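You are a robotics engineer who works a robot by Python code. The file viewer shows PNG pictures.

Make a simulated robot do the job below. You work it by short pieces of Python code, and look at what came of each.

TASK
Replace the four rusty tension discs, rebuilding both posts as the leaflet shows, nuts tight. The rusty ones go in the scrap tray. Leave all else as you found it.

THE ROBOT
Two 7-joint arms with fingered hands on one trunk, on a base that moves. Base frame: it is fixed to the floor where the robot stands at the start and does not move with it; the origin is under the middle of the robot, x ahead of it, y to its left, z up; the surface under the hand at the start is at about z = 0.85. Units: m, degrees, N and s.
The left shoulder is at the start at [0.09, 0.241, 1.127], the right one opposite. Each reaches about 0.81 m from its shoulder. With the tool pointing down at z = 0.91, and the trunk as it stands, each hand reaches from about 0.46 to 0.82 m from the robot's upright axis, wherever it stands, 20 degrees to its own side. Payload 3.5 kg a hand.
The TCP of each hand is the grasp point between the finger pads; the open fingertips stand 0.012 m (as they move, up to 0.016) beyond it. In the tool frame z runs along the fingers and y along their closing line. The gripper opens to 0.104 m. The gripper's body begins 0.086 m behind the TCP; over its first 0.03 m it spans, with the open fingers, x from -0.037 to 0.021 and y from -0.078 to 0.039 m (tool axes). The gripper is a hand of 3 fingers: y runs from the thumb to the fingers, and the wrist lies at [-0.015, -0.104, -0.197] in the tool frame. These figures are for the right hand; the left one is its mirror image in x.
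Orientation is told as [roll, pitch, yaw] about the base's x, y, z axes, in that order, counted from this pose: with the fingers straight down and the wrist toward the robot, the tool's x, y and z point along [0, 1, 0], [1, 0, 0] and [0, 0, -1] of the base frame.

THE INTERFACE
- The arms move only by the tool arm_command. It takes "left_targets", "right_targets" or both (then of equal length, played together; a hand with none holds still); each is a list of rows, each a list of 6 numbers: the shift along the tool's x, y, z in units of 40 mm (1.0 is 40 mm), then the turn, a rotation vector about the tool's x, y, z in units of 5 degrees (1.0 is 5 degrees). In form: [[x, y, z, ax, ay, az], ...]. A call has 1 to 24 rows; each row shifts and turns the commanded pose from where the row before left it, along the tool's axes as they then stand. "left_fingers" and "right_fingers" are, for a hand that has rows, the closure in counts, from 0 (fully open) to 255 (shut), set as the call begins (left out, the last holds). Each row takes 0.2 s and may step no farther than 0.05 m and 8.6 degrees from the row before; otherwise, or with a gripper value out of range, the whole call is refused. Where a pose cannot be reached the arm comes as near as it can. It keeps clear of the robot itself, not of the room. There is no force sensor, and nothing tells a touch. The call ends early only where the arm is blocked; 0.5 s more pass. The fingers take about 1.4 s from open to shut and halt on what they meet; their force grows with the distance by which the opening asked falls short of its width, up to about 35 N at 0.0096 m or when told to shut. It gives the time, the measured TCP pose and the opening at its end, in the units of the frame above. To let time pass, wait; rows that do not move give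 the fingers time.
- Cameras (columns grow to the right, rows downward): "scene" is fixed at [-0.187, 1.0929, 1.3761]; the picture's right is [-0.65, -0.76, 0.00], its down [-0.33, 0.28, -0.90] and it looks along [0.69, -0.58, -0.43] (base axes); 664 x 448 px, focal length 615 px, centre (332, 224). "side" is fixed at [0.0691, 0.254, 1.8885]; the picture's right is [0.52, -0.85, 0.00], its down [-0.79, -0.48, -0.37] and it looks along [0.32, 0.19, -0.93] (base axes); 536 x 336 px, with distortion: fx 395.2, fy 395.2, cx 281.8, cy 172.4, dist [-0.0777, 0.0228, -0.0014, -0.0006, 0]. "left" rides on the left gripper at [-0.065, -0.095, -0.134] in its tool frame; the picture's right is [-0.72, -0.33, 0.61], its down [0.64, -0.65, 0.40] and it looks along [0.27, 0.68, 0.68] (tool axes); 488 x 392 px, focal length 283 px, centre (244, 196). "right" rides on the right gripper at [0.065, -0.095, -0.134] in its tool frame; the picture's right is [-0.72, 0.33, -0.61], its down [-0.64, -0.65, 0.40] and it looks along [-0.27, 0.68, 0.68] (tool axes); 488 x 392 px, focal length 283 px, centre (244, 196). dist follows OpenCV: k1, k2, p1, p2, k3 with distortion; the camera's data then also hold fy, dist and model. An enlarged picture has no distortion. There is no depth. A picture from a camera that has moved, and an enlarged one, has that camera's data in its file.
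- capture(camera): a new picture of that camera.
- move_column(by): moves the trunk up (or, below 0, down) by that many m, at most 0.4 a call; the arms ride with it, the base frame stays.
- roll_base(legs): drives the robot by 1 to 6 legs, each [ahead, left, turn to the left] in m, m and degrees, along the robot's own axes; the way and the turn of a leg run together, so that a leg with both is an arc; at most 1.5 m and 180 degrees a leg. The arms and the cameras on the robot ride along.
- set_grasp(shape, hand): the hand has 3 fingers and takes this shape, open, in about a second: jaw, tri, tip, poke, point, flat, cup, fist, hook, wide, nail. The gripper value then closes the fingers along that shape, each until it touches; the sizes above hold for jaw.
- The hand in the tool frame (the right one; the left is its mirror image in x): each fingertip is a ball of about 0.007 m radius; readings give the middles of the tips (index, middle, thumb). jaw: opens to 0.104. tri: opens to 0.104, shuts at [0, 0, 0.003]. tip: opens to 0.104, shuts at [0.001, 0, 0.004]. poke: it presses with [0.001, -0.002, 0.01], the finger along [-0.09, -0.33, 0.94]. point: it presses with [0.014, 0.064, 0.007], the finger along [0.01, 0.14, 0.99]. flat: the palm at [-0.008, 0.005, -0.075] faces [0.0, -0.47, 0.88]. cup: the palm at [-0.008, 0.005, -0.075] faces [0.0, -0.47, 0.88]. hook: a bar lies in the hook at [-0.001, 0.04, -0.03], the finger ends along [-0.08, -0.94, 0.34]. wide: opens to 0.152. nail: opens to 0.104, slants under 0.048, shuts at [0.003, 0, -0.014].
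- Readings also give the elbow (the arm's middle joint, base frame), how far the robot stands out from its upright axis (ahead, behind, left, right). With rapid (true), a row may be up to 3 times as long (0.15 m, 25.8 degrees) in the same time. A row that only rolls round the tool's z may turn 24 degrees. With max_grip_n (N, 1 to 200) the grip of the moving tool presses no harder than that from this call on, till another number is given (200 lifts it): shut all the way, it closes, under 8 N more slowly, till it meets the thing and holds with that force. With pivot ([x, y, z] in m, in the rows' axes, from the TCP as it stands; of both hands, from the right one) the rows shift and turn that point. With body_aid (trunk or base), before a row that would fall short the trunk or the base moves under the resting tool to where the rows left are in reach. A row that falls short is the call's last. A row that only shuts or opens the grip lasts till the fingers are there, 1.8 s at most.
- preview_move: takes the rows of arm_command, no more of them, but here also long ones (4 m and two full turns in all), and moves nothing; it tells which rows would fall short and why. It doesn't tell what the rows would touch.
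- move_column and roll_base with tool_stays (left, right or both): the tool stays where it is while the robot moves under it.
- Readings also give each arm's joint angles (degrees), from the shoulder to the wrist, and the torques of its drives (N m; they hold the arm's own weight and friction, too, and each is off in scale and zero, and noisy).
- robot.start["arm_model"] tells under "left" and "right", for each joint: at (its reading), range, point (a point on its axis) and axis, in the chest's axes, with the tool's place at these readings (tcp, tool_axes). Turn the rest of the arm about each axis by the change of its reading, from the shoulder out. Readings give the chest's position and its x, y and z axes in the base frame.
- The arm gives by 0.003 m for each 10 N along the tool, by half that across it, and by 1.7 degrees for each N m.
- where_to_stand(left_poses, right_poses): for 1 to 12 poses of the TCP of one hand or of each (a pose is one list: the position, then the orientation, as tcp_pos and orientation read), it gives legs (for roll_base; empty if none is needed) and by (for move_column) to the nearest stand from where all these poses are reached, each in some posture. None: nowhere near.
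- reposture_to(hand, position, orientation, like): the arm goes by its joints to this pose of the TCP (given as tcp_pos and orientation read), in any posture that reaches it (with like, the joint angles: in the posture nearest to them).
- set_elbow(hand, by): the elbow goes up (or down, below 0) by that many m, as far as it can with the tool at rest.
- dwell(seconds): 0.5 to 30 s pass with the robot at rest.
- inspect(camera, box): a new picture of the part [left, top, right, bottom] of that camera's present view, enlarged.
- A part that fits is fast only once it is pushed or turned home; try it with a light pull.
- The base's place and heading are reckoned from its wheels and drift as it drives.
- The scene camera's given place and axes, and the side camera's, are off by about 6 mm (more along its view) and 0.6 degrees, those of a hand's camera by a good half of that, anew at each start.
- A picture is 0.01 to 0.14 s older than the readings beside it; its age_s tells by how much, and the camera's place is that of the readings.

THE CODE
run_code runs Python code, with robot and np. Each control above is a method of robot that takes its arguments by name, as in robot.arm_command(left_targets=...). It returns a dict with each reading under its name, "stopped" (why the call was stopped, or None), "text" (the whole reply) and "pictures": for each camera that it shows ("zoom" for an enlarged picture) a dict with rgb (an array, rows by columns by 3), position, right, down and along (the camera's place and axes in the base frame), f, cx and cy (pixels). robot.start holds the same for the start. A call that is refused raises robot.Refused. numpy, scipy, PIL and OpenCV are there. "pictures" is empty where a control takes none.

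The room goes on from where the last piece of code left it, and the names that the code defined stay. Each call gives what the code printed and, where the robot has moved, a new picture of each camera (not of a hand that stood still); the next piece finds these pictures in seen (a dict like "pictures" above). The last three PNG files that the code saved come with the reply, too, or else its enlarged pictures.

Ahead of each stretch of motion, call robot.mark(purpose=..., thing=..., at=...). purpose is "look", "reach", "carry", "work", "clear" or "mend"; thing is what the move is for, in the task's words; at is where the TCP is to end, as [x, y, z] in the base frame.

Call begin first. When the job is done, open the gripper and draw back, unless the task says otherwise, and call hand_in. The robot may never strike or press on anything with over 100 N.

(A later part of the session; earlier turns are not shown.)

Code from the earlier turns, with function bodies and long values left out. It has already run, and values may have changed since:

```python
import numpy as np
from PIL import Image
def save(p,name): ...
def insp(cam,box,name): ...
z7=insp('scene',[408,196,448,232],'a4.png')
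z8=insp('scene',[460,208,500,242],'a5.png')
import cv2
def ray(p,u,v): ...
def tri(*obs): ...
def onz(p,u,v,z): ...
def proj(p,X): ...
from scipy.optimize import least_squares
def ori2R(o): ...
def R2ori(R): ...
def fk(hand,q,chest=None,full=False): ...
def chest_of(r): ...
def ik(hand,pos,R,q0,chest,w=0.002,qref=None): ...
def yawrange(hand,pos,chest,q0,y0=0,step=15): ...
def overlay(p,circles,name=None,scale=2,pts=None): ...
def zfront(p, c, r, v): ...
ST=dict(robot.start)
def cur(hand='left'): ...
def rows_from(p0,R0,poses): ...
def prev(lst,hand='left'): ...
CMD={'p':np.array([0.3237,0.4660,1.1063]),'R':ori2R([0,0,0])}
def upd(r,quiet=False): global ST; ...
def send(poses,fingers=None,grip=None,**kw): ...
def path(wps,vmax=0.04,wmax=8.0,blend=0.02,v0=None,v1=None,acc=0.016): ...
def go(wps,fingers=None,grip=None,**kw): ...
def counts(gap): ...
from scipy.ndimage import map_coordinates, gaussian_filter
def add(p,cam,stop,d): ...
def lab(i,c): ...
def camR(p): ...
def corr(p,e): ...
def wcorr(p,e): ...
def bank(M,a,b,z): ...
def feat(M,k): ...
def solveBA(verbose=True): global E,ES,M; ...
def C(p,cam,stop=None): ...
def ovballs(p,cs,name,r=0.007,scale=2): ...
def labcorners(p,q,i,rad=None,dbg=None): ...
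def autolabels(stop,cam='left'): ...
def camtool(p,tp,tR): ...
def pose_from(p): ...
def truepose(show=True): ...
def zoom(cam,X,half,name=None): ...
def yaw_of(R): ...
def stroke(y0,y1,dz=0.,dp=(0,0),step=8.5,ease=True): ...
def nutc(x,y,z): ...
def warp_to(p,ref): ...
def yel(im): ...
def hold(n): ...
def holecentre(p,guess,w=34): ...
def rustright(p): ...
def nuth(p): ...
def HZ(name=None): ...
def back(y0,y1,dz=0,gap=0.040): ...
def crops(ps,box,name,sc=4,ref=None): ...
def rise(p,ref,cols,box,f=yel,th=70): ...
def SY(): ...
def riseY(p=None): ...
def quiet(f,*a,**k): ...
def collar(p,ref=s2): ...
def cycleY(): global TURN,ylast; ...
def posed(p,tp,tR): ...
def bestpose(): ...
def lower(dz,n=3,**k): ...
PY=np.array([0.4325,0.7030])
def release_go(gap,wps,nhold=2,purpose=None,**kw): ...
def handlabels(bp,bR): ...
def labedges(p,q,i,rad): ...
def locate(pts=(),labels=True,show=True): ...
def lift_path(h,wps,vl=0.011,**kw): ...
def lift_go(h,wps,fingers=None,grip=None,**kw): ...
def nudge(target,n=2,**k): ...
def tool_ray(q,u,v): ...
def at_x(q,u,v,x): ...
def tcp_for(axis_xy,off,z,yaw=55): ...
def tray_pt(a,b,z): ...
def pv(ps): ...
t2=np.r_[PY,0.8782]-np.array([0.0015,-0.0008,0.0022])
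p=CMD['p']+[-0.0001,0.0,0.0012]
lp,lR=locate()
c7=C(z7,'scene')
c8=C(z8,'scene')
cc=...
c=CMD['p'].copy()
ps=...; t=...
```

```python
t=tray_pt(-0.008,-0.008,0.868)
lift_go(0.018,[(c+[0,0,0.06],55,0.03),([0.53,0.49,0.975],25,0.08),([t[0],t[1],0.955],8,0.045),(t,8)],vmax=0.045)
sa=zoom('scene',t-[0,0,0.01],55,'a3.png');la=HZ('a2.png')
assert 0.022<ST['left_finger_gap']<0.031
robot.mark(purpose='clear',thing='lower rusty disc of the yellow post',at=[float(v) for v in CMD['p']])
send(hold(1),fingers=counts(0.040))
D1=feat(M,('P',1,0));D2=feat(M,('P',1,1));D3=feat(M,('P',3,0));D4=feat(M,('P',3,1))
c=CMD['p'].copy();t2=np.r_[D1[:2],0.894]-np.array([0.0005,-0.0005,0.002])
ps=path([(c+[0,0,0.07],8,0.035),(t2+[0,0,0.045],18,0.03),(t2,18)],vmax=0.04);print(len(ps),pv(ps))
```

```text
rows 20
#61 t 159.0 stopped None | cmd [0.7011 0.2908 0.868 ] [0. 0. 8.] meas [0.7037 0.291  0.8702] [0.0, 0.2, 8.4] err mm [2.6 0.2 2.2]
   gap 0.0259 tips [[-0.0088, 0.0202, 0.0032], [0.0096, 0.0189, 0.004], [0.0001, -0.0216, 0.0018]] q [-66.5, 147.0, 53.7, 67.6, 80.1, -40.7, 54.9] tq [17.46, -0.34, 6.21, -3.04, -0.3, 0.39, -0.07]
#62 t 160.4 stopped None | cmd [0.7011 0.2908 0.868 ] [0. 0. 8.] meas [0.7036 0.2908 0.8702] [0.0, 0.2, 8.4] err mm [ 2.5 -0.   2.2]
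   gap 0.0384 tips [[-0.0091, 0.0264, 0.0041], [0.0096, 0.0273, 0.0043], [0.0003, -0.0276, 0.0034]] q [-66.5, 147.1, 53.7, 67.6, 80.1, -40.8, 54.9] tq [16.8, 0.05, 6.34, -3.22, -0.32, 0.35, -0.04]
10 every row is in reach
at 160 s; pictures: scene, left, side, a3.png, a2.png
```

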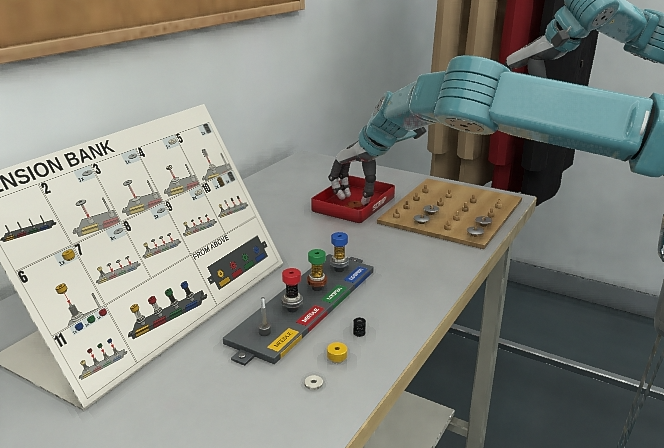

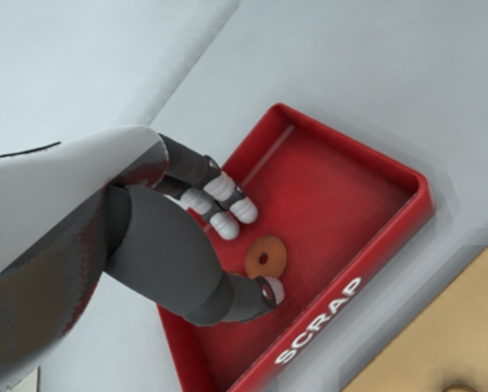

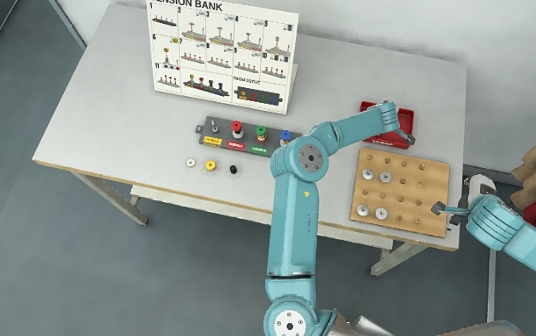

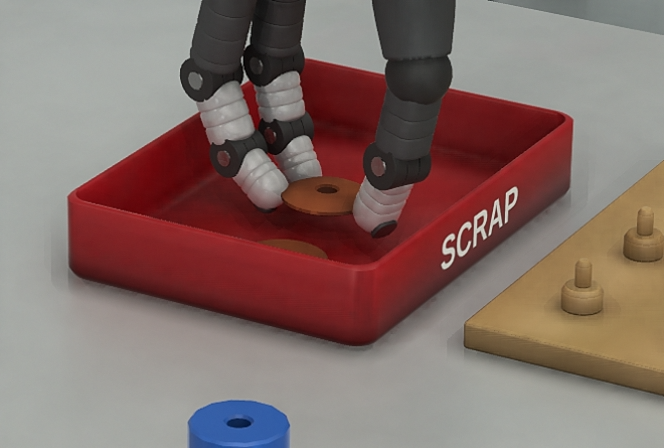

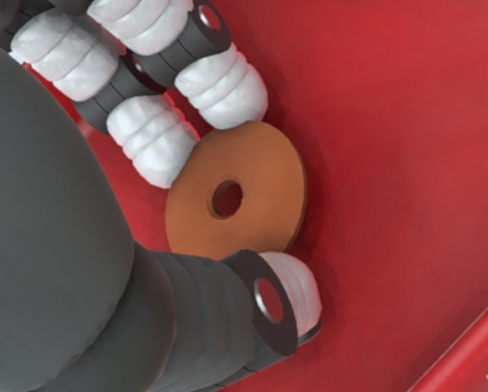

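```python
robot.mark(purpose='reach',thing='new dome-up disc',at=[float(D1[0]),float(D1[1]),0.873])
send(ps);print(ST['left_elbow'])
bp,bR=bestpose();print(bp,R2ori(bR))
sa=zoom('scene',np.r_[D1[:2],0.88],50);lb=robot.inspect(camera='left',box=[200,120,400,320])['pictures']['zoom']
PT=[feat(M,('P',i,j)) for i in range(4) for j in range(4)]
overlay(posed(lb,bp,bR),[(*D1[:2],0.869,0.016),(*D2[:2],0.872,0.016)]+[(*x,0.0015) for x in PT],'a2.png')
ovballs(C(sa,'scene'),bp+(bR@np.array(ST['left_fingertips']).T).T,'a1.png')
```

```text
#63 t 162.8 stopped None | cmd [0.5428 0.258  0.892 ] [ 0.  0. 18.] meas [0.5434 0.2599 0.8927] [-0.1, 0.2, 18.1] err mm [0.6 1.9 0.7]
   gap 0.0389 tips [[-0.0087, 0.027, 0.0045], [0.0096, 0.0273, 0.0043], [0.0003, -0.0276, 0.0034]] q [-50.9, 132.9, 47.6, 117.2, 56.5, -62.5, 98.9] tq [12.41, 1.65, 6.78, -1.95, -0.64, 0.02, -0.06]
[0.2946, 0.4474, 1.2102]
[0.5438 0.2588 0.8933] [-0.0763  0.1413 18.0789]
at 163 s; pictures: scene, left, side, a2.png, a1.png
```

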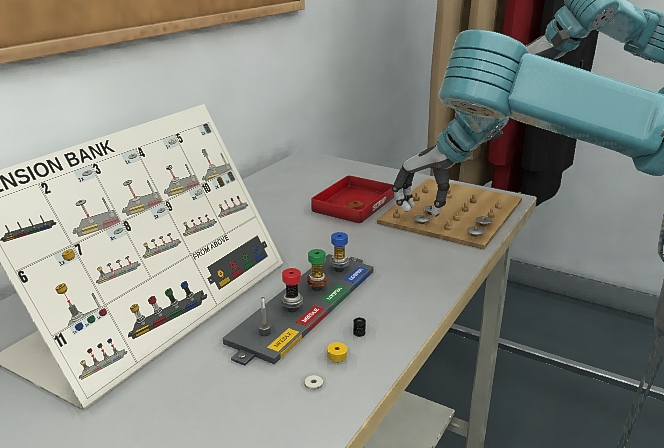

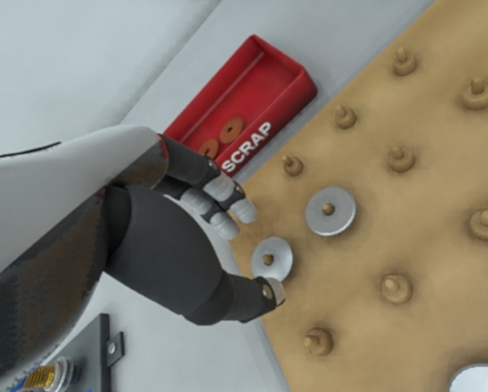

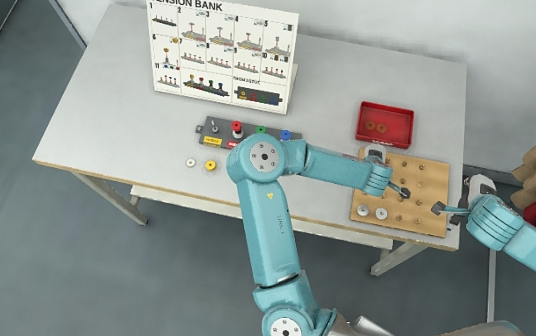

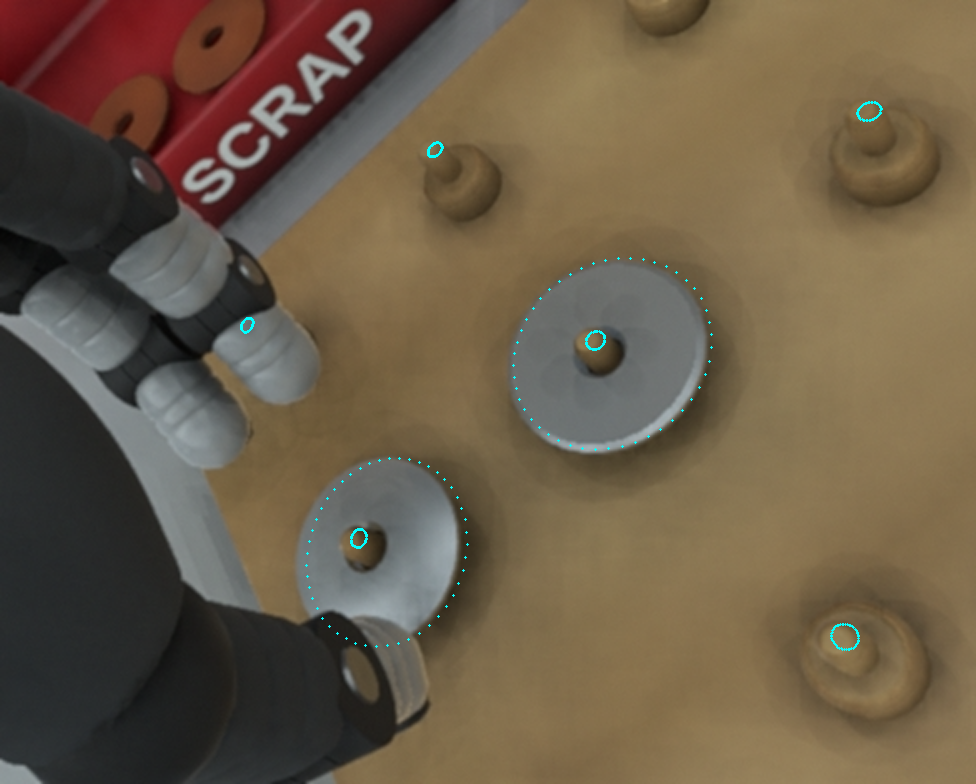

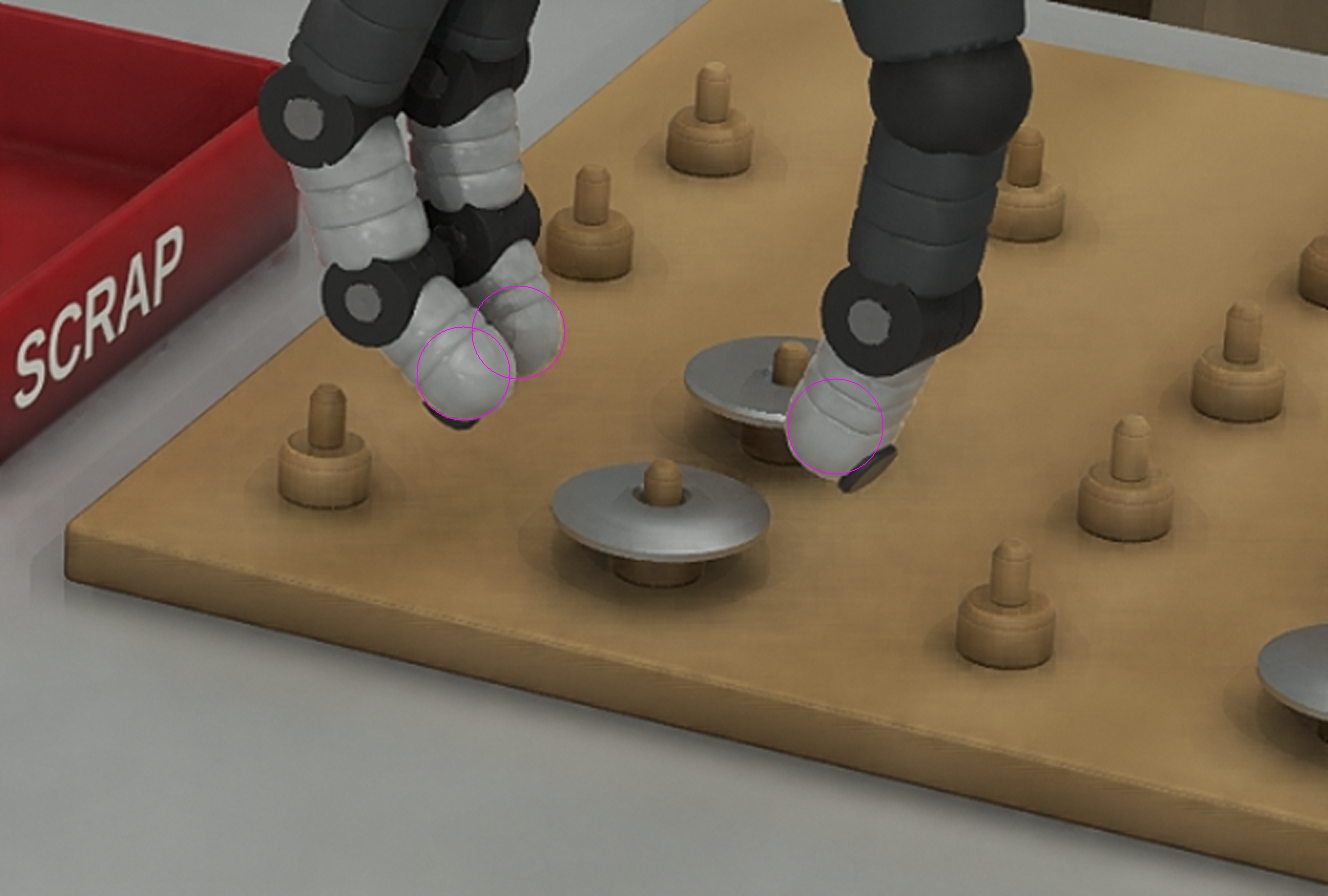

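```python
def edgepts(p,q,c,r,f,sign,rad,angs=None,minstep=12,n=72,nrm=None):
    """sub-pixel edge points of a projected circle; sign=+1: feature is higher inside"""
    t=np.linspace(0,2*np.pi,n,endpoint=False) if angs is None else np.radians(angs)
    P=circ(c,r,t,nrm);P2=circ(c,r,t+0.01,nrm);uv=proj(q,P)-0.5;tv=proj(q,P2)-0.5-uv;cc=proj(q,c)-0.5
    F=gaussian_filter(f(np.asarray(p['rgb']).astype(float)),0.8);H,W=F.shape;ss=np.arange(-rad,rad+.01,0.25);out=[]
    for a,tt,th in zip(uv,tv,t):
        nn=np.array([tt[1],-tt[0]]);nn/=np.linalg.norm(nn);nn=-nn if nn@(a-cc)<0 else nn
        Q=a+ss[:,None]*nn
        if Q.min()<1 or Q[:,0].max()>W-2 or Q[:,1].max()>H-2:continue
        v=map_coordinates(F,[Q[:,1],Q[:,0]],order=1);g=-np.gradient(v)*sign if sign else np.abs(np.gradient(v));k=np.argmax(g)
        if k<3 or k>len(ss)-4:continue
        lo,hi=max(0,k-8),min(len(ss),k+9)
        if abs(v[lo]-v[hi-1])<minstep:continue
        w=np.clip(g[lo:hi]-0.4*g[k],0,None);out.append((th,a+nn*(ss[lo:hi]@w/w.sum())+0.5,nn))
    return out
def circ(c,r,t,nrm=None):
    x,y=r*np.cos(t),r*np.sin(t);z=0*t if nrm is None else -(nrm[0]*x+nrm[1]*y)
    P=np.c_[x,y,z];P*=r/np.linalg.norm(P,axis=1)[:,None]
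    return np.array(c)+P
def fitcircle(views,c0,r,tilt=False,it=2,show=None,prior=0.003):
    c=np.array(c0,float);nr=np.zeros(2)
    for k in range(it):
        ed=[(v['q'],edgepts(v['p'],v['q'],c,r,v['f'],v['sign'],v['rad']/(1 if k==0 else 1.8),v.get('angs'),v.get('minstep',12),nrm=nr)) for v in views]
        def f(x):
            res=[(x[:3]-c0)/prior*0.5,x[3:]/(0.1 if tilt else 1e-4)*0.5]
            for q,e in ed:
                if e:
                    th=np.array([a[0] for a in e]);uv=proj(q,circ(x[:3],r,th,x[3:]));res.append(((np.array([a[1] for a in e])-uv)*np.array([a[2] for a in e])).sum(1))
            return np.concatenate(res)
        s=least_squares(f,np.r_[c,nr],x_scale=[.001]*3+[.05]*2,loss='cauchy',f_scale=0.6);c,nr=s.x[:3],s.x[3:]
    print('   circle',c,'tilt deg',np.round(np.degrees(nr),1),'pts',[len(e) for _,e in ed],'med res',round(float(np.median(np.abs(s.fun[5:]))),2))
    if show:
        for v,(q,e),nm in zip(views,ed,show):
            im=cv2.resize(np.asarray(v['p']['rgb']).astype('uint8'),None,fx=2,fy=2,interpolation=cv2.INTER_CUBIC).copy()
            for u,w in proj(q,circ(c,r,np.linspace(0,2*np.pi,72),nr)):cv2.circle(im,(int(round(2*u-.5)),int(round(2*w-.5))),1,(0,255,255),-1)
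            for a in e:cv2.circle(im,(int(round(2*a[1][0]-.5)),int(round(2*a[1][1]-.5))),1,(255,0,0),-1)
            Image.fromarray(im).save(nm)
    return c,nr
blue=lambda im:(im[...,2]-im[...,0])/(im.sum(2)+30)*400
la=zoom('left',np.r_[D1[:2],0.869],45);sb=zoom('scene',np.r_[D1[:2],0.869],35)
cD,_=fitcircle([dict(p=sb,q=C(sb,'scene'),f=blue,sign=1,rad=7,angs=np.r_[np.arange(20,70,4),np.arange(190,240,4)]),dict(p=la,q=posed(la,bp,bR),f=blue,sign=1,rad=12)],np.r_[D1[:2],0.8692],0.016,show=['a1.png','a2.png'])
print('in tool',bR.T@(cD-bp))
```

```text
circle [0.5429 0.2583 0.871 ] tilt deg [-0. -0.] pts [26, 59] med res 0.57
in tool [-0.0002 -0.001   0.0224]
at 163 s; pictures: a1.png, a2.png
```

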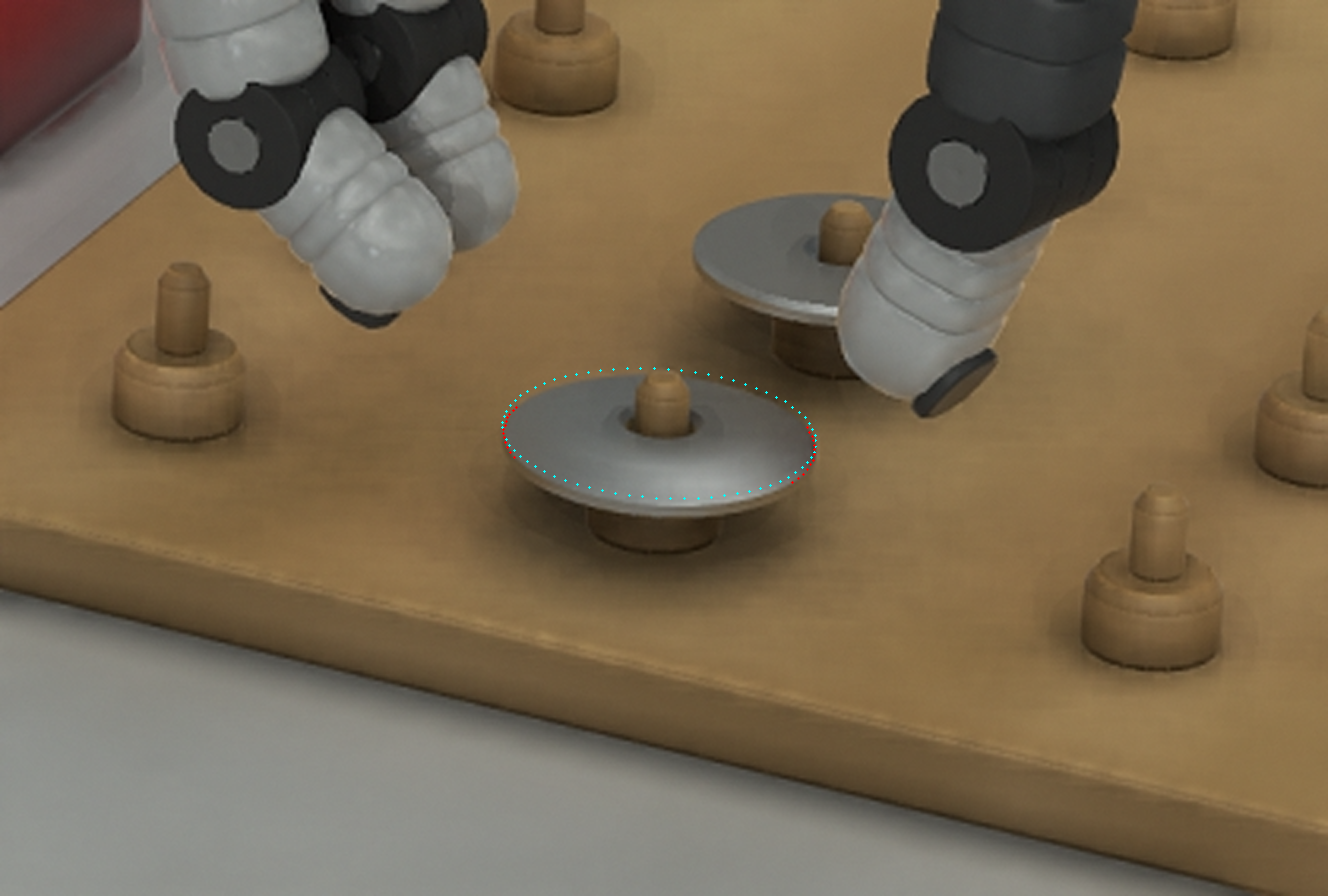

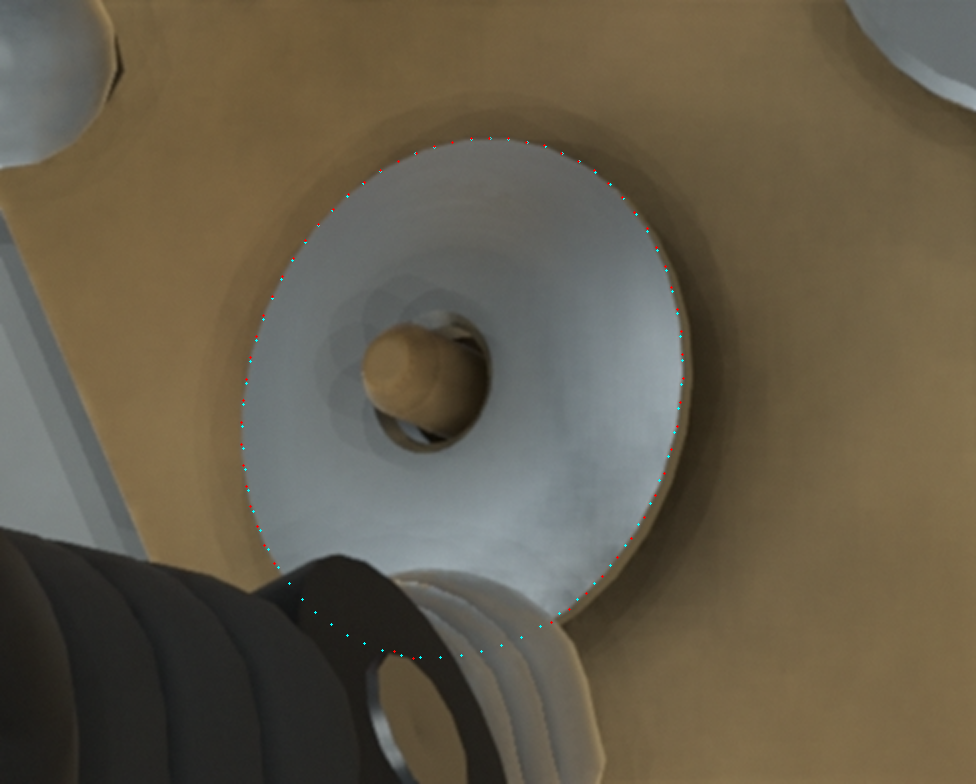

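```python
tg=np.array([0.5431,0.2585,0.8742]);d=tg-bp;c=CMD['p'].copy();print(d)
send([(c+np.r_[d[:2]*a,d[2]*b],CMD['R']) for a,b in[(0.6,0.2),(1,0.55),(1,0.82),(1,0.96),(1,1)]])
bp,bR=bestpose();print(bp,R2ori(bR))
la=HZ();sb=zoom('scene',np.r_[D1[:2],0.872],35)
cD,_=fitcircle([dict(p=la,q=posed(la,bp,bR),f=blue,sign=1,rad=9)],np.r_[0.5431,0.2585,0.8697],0.016,show=['a2.png'])
print('in tool',bR.T@(cD-bp))
ovballs(C(sb,'scene'),bp+(bR@np.array(ST['left_fingertips']).T).T,'a1.png')
```

```text
[-0.0007 -0.0003 -0.0191]
#64 t 164.1 stopped None | cmd [0.5421 0.2577 0.8729] [ 0.  0. 18.] meas [0.5449 0.258  0.8738] [-0.1, 0.2, 18.1] err mm [2.8 0.3 0.9]
   gap 0.0389 tips [[-0.0087, 0.027, 0.0045], [0.0096, 0.0273, 0.0043], [0.0003, -0.0276, 0.0034]] q [-53.5, 133.6, 46.9, 116.7, 53.5, -61.6, 101.4] tq [12.05, 1.58, 6.25, -1.79, -0.63, 0.0, -0.01]
[0.5439 0.2581 0.8741] [-0.0921  0.2061 18.1432]
   circle [0.5428 0.2579 0.8713] tilt deg [-0. -0.] pts [68] med res 0.18
in tool [ 0.0002 -0.0011  0.0028]
at 164 s; pictures: scene, left, side, a2.png, a1.png
```

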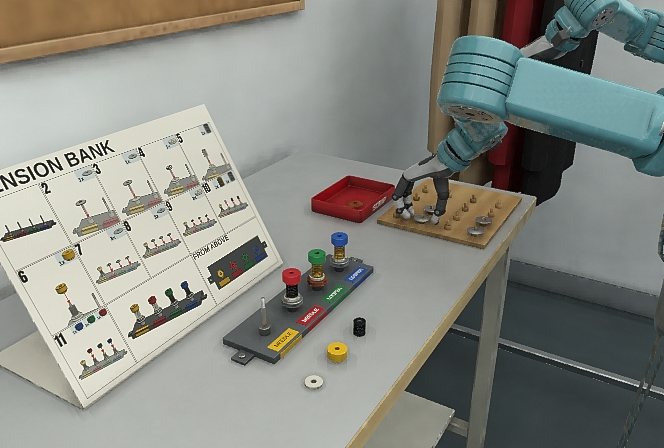

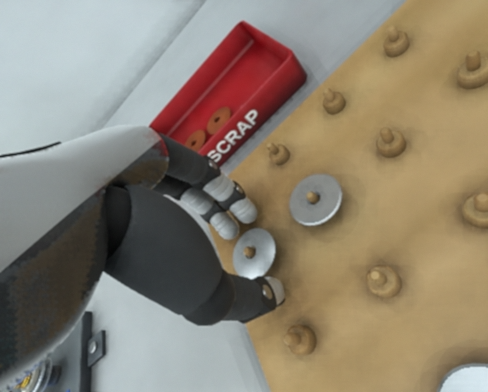

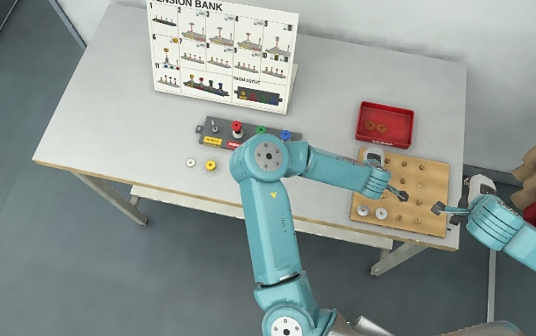

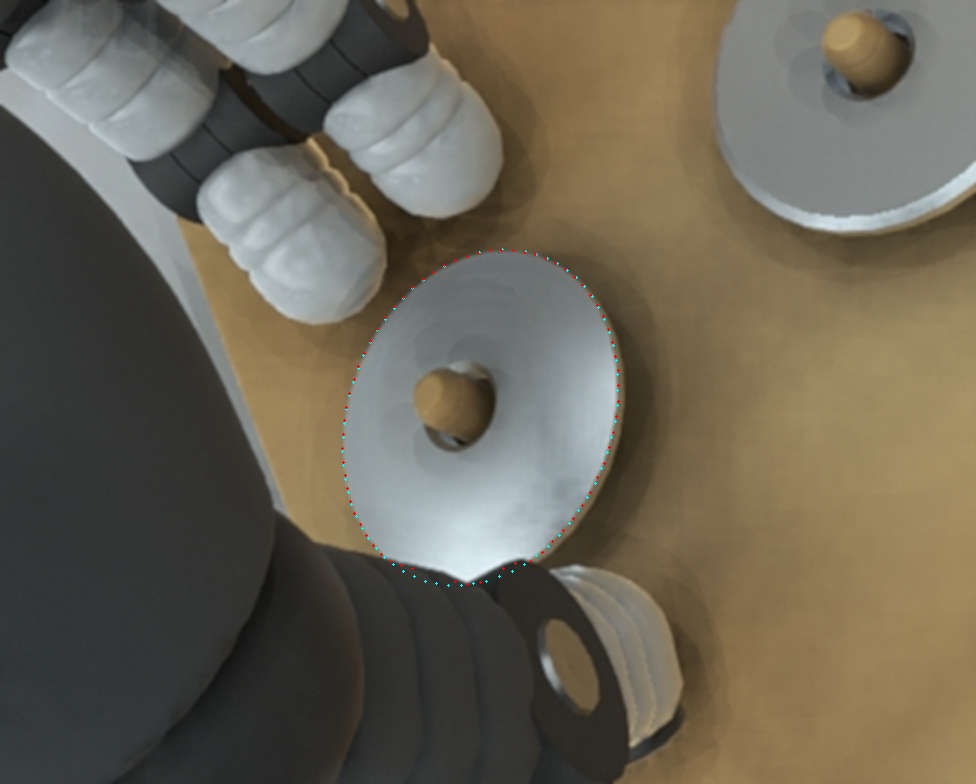

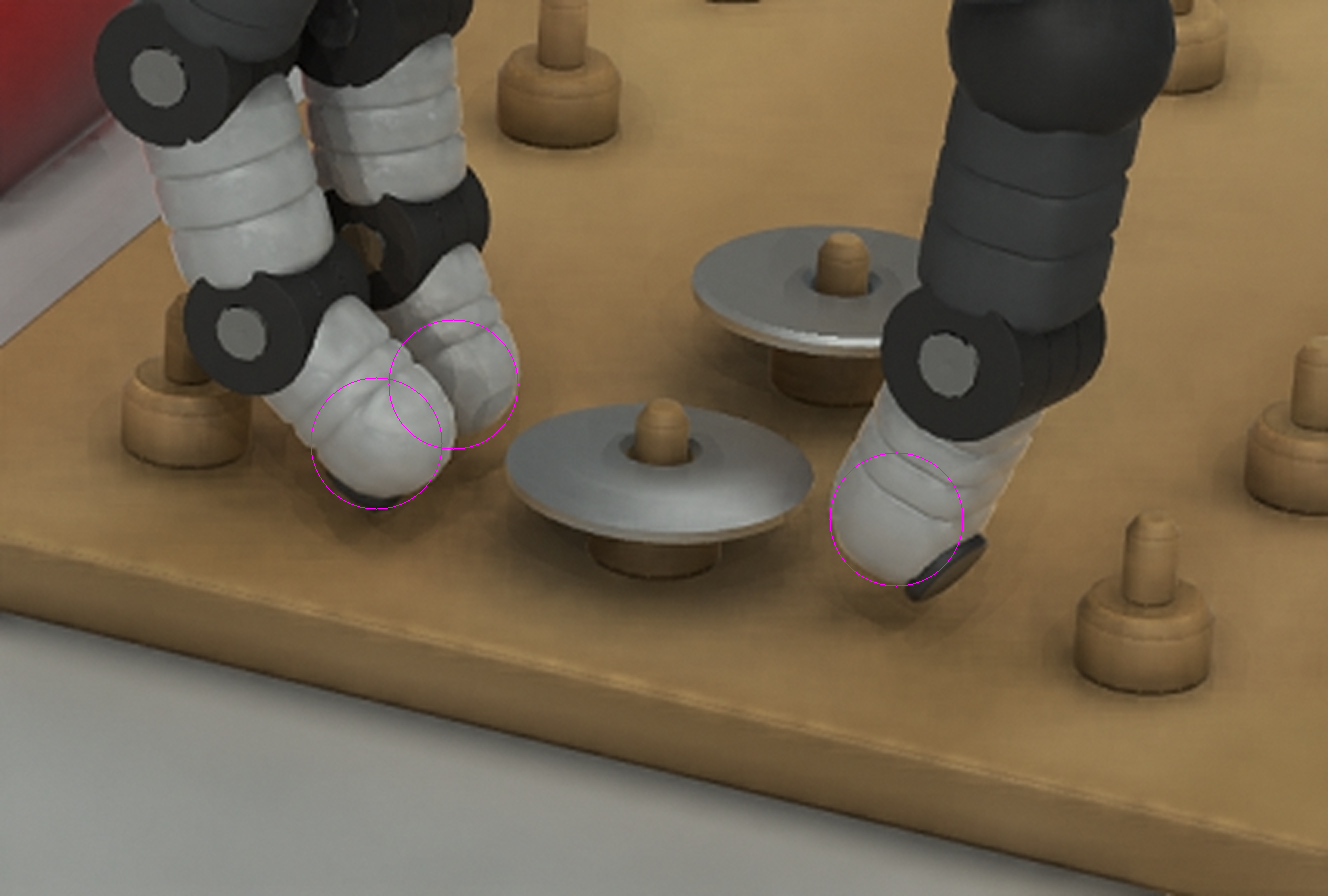

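```python
p=CMD['p']+[-0.0004,0.0004,-0.0013]
send([(p,CMD['R'])]*5,fingers=counts(0.025),grip=6)
la=HZ('a2.png');sb=zoom('scene',np.r_[D1[:2],0.872],35,'a1.png')
```

```text
#65 t 165.6 stopped None | cmd [0.5417 0.2581 0.8716] [ 0.  0. 18.] meas [0.543  0.2581 0.8735] [-0.1, 0.2, 18.1] err mm [1.3 0.  1.9]
   gap 0.0269 tips [[-0.0071, 0.0201, 0.0038], [0.0094, 0.0193, 0.004], [-0.0003, -0.0214, 0.0029]] q [-53.6, 133.7, 46.9, 116.7, 53.3, -61.6, 101.5] tq [12.98, 0.89, 6.52, -1.61, -0.55, -0.06, -0.1]
at 166 s; pictures: scene, left, side, a2.png, a1.png
```

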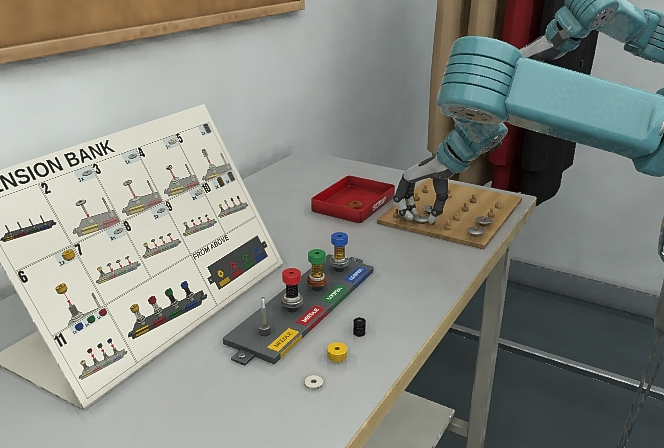

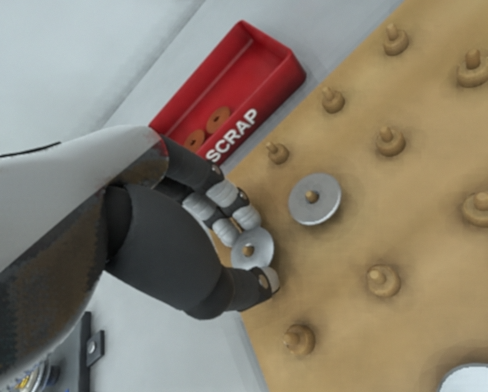

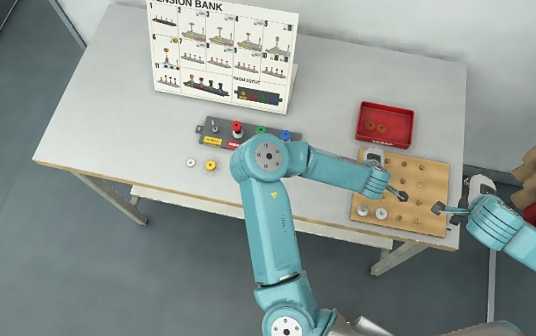

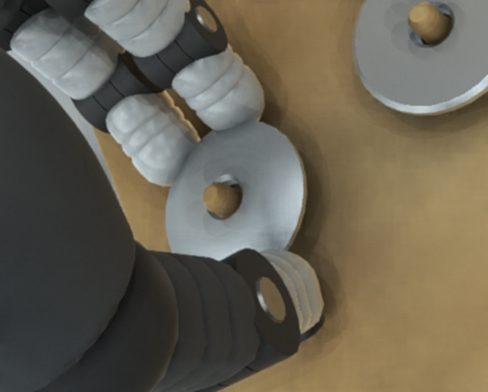

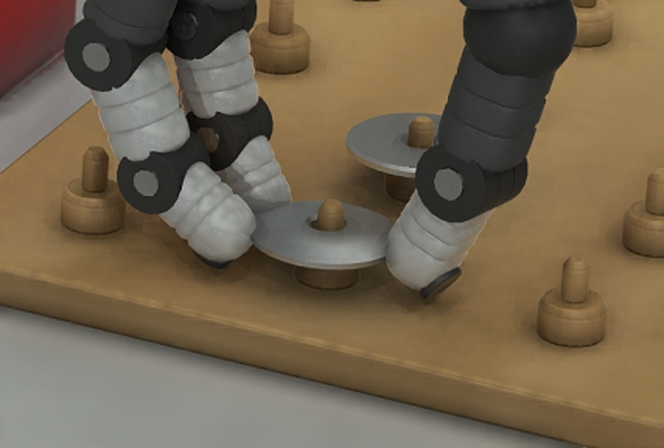

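```python
robot.mark(purpose='carry',thing='new dome-up disc',at=[0.4325,0.703,0.879])
BIAS=np.array([0.0015,-0.0008,0.0021])
c=CMD['p'].copy();t=np.r_[PY,0.9295]-BIAS;R55=ori2R([0,0,55])
ps=lift_path(0.018,[(c+[0,0,0.105],22,0.06),(t+[0,0,0.045],55,0.035),(t+[0,0,0.006],55)],vmax=0.045,vl=0.008,v1=0.006)+[(t+[0,0,z],R55) for z in(0.002,0)]
print(len(ps),pv(ps));send(ps)
lp,lR=locate()
sa=zoom('scene',np.r_[PY,0.921],32,'a1.png');la=HZ('a2.png')
```

```text
21 every row is in reach
#66 t 170.1 stopped None | cmd [0.431  0.7038 0.9274] [ 0.  0. 55.] meas [0.4314 0.7044 0.9304] [-0.1, 0.1, 55.0] err mm [0.4 0.6 3. ]
   gap 0.0278 tips [[-0.0086, 0.0201, 0.0052], [0.0094, 0.0193, 0.004], [-0.0003, -0.0214, 0.0029]] q [-24.4, 81.9, 44.7, 83.7, 56.9, -70.8, 45.7] tq [5.24, 8.59, 7.66, 1.3, -0.45, 0.48, -0.1]
   located [0.4318 0.7039 0.9297] [-0.13  0.15 54.97] sd mm [0.11 0.1  0.17] edges 8 rms 0.26 loc-cmd mm [0.82 0.14 2.34]
at 170 s; pictures: scene, left, side, a1.png, a2.png
```

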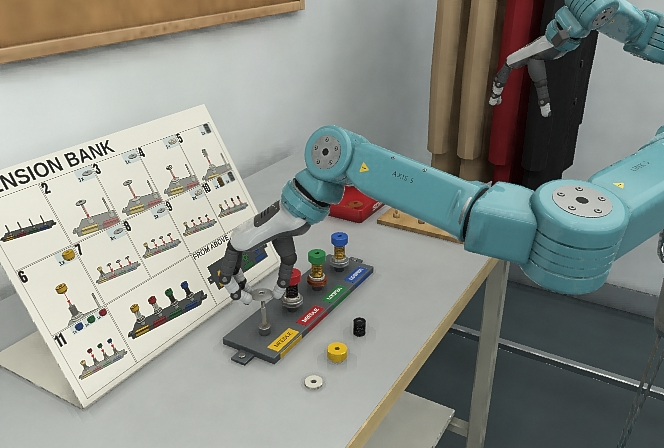

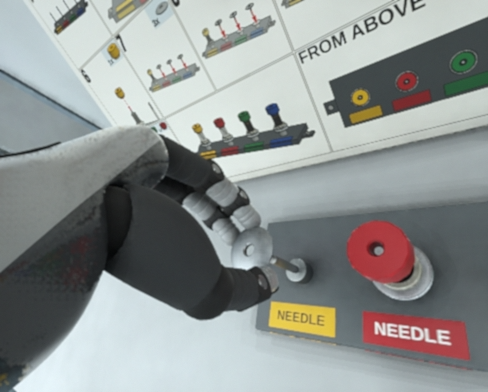

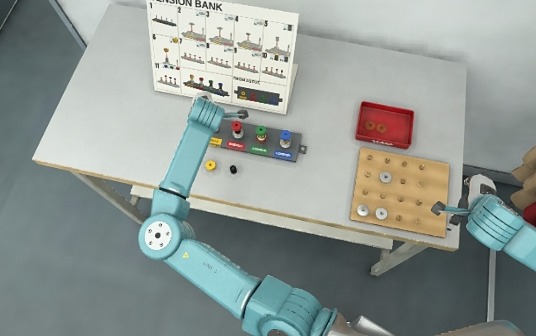

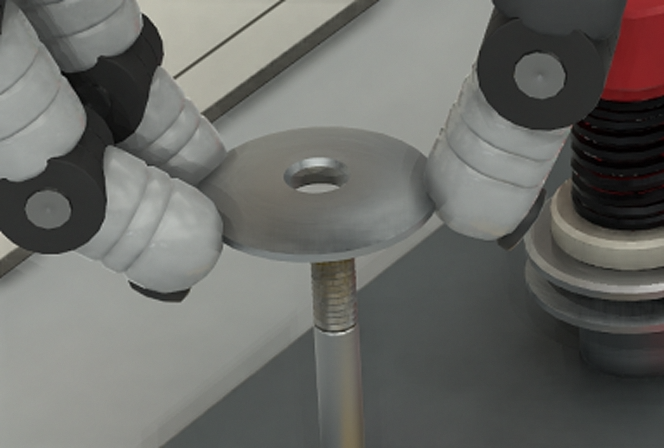

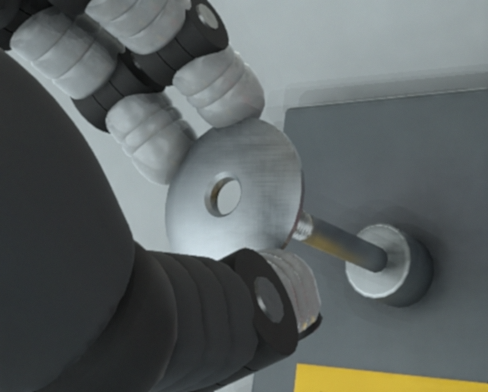

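```python
def twoview(sa,la,lp,lR,us,uh,circs,axis,names=('a1.png','a2.png')):
    cs=C(sa,'scene');ch=posed(la,lp,lR);X,e=tri((cs,*us),(ch,*uh))
    print('   centre',X,'miss mm',np.round(e[0]*2000,2),'tool',np.round(lR.T@(X-lp)*1000,2),'off axis mm',np.round((X[:2]-axis)*1000,2))
    cc=[(X[0],X[1],X[2]+dz,r) for dz,r in circs]+[(*axis,0.9205,0.002,(255,0,255)),(*axis,0.906,0.003,(255,0,255)),(*axis,0.8743,0.003,(255,0,255))]
    overlay(cs,cc,names[0]);overlay(ch,cc,names[1]);return X
X=twoview(sa,la,lp,lR,(316.8,174.8),(223.8,194.8),[(0,0.0044),(-0.0027,0.016)],PY)
```

```text
centre [0.432  0.705  0.9295] miss mm 0.13 tool [0.49 0.96 0.28] off axis mm [-0.52  2.01]
at 170 s; pictures: a1.png, a2.png
```

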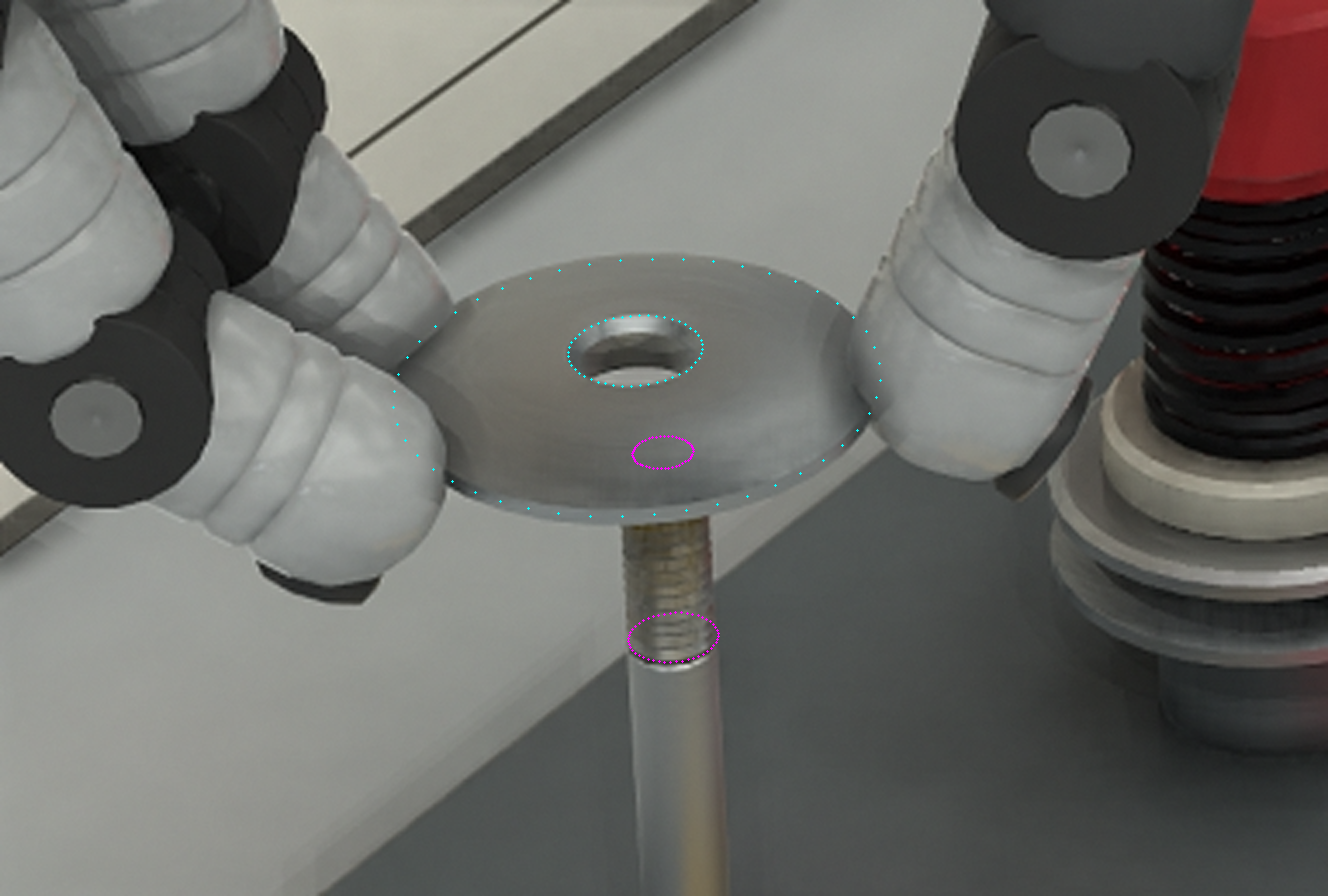

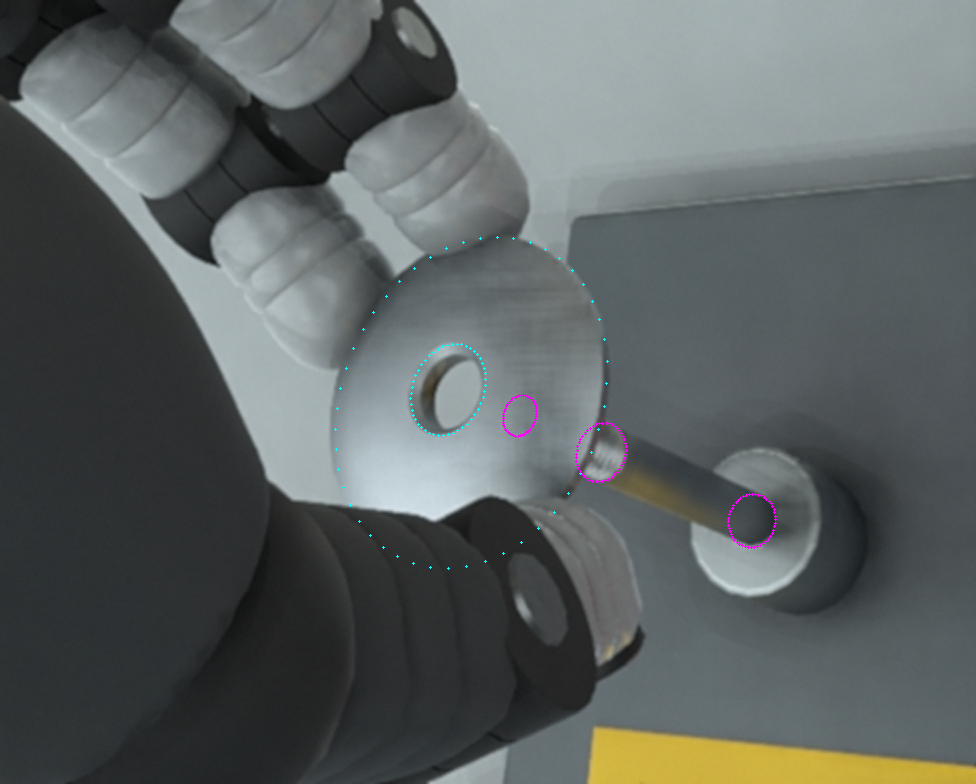

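```python
HOLE_T=lR.T@(X-lp)
c=CMD['p'].copy();d=np.array([0.0003,-0.0016,-0.003])
send([(c+d*u,R55) for u in(0.65,1)])
lp,lR=locate();X=lp+lR@HOLE_T;print('pred hole',X,np.round((X[:2]-PY)*1000,2))
sa=zoom('scene',np.r_[PY,0.921],32);la=HZ()
cc=[(X[0],X[1],X[2],0.0044),(*PY,0.9205,0.002,(255,0,255))]
overlay(C(sa,'scene'),cc,'a1.png');overlay(posed(la,lp,lR),cc,'a2.png')
```

```text
#67 t 170.8 stopped None | cmd [0.4313 0.7022 0.9244] [ 0.  0. 55.] meas [0.4305 0.7024 0.9268] [-0.1, 0.1, 55.0] err mm [-0.8  0.2  2.4]
   gap 0.0269 tips [[-0.0086, 0.0201, 0.0052], [0.0087, 0.0192, 0.003], [-0.0009, -0.0208, 0.0033]] q [-24.5, 81.6, 44.4, 84.4, 56.5, -70.8, 46.3] tq [4.87, 8.76, 7.31, 1.1, -0.47, 0.38, 0.0]
   located [0.4318 0.7015 0.9269] [-0.08  0.11 54.94] sd mm [0.11 0.1  0.17] edges 8 rms 0.3 loc-cmd mm [ 0.45 -0.7   2.49]
pred hole [0.4319 0.7026 0.9266] [-0.59 -0.43]
at 171 s; pictures: scene, side, a1.png, a2.png
```

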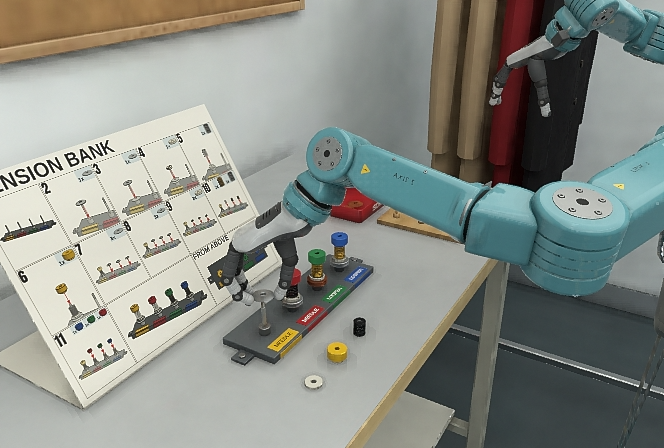

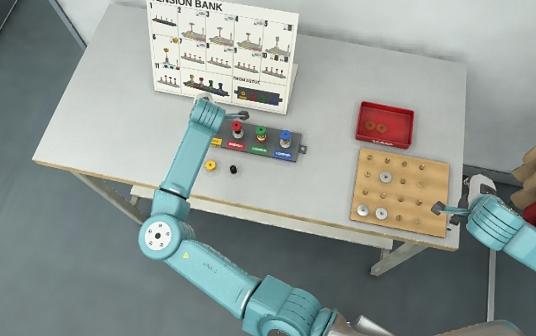

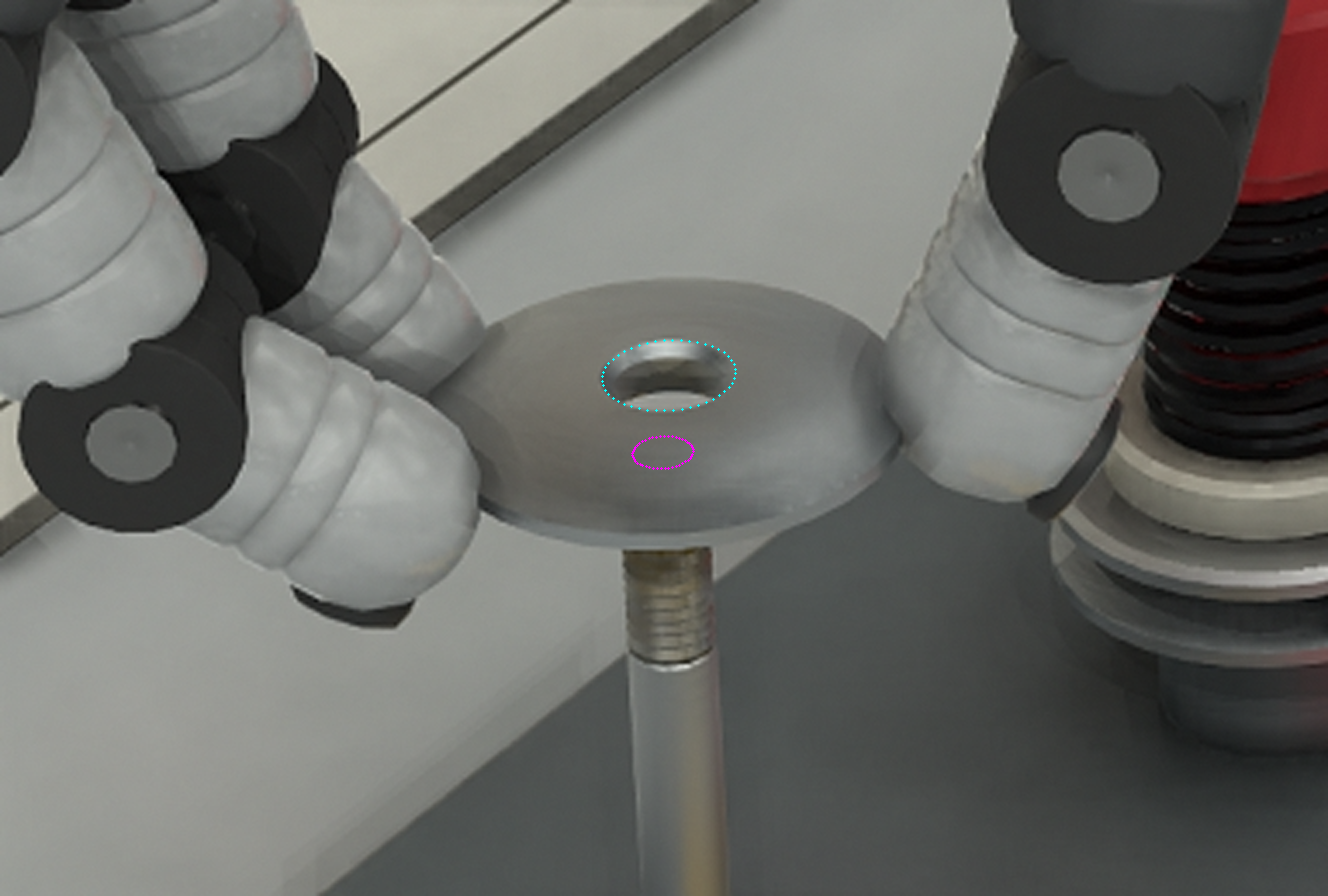

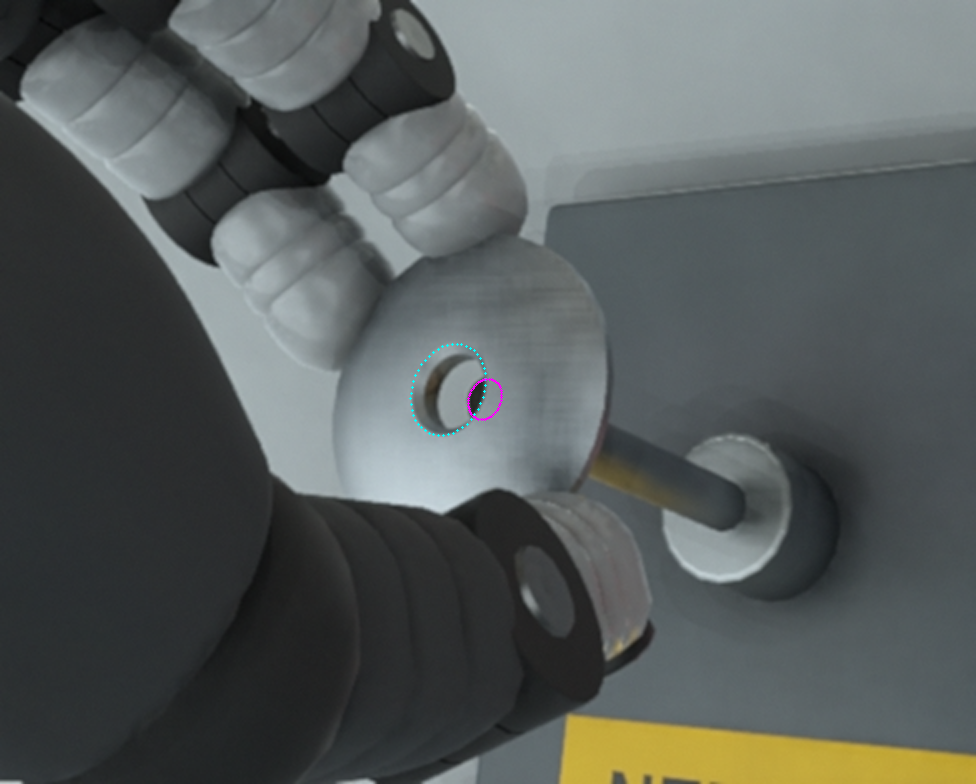

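```python
c=CMD['p'].copy()
send([(c+np.array([0.0003,0.0003,z]),R55) for z in(-0.0015,-0.004,-0.007,-0.011)])
lp,lR=locate();X=lp+lR@HOLE_T;print('pred hole',X,np.round((X[:2]-PY)*1000,2))
sa=zoom('scene',np.r_[PY,0.912],32,'a1.png');la=HZ('a2.png')
```

```text
#68 t 172.0 stopped None | cmd [0.4316 0.7025 0.9134] [ 0.  0. 55.] meas [0.4314 0.7031 0.9146] [-0.1, 0.1, 55.0] err mm [-0.2  0.6  1.2]
   gap 0.0278 tips [[-0.0078, 0.0203, 0.0037], [0.0087, 0.0192, 0.003], [-0.0009, -0.0208, 0.0033]] q [-24.9, 81.6, 42.6, 83.9, 56.5, -68.6, 47.2] tq [5.12, 8.72, 7.44, 0.48, -0.46, 0.53, -0.1]
   located [0.4323 0.7025 0.9149] [-0.11  0.12 54.98] sd mm [0.09 0.09 0.21] edges 7 rms 0.2 loc-cmd mm [0.72 0.04 1.54]
pred hole [0.4325 0.7036 0.9147] [-0.03  0.61]
at 172 s; pictures: scene, left, side, a1.png, a2.png
```

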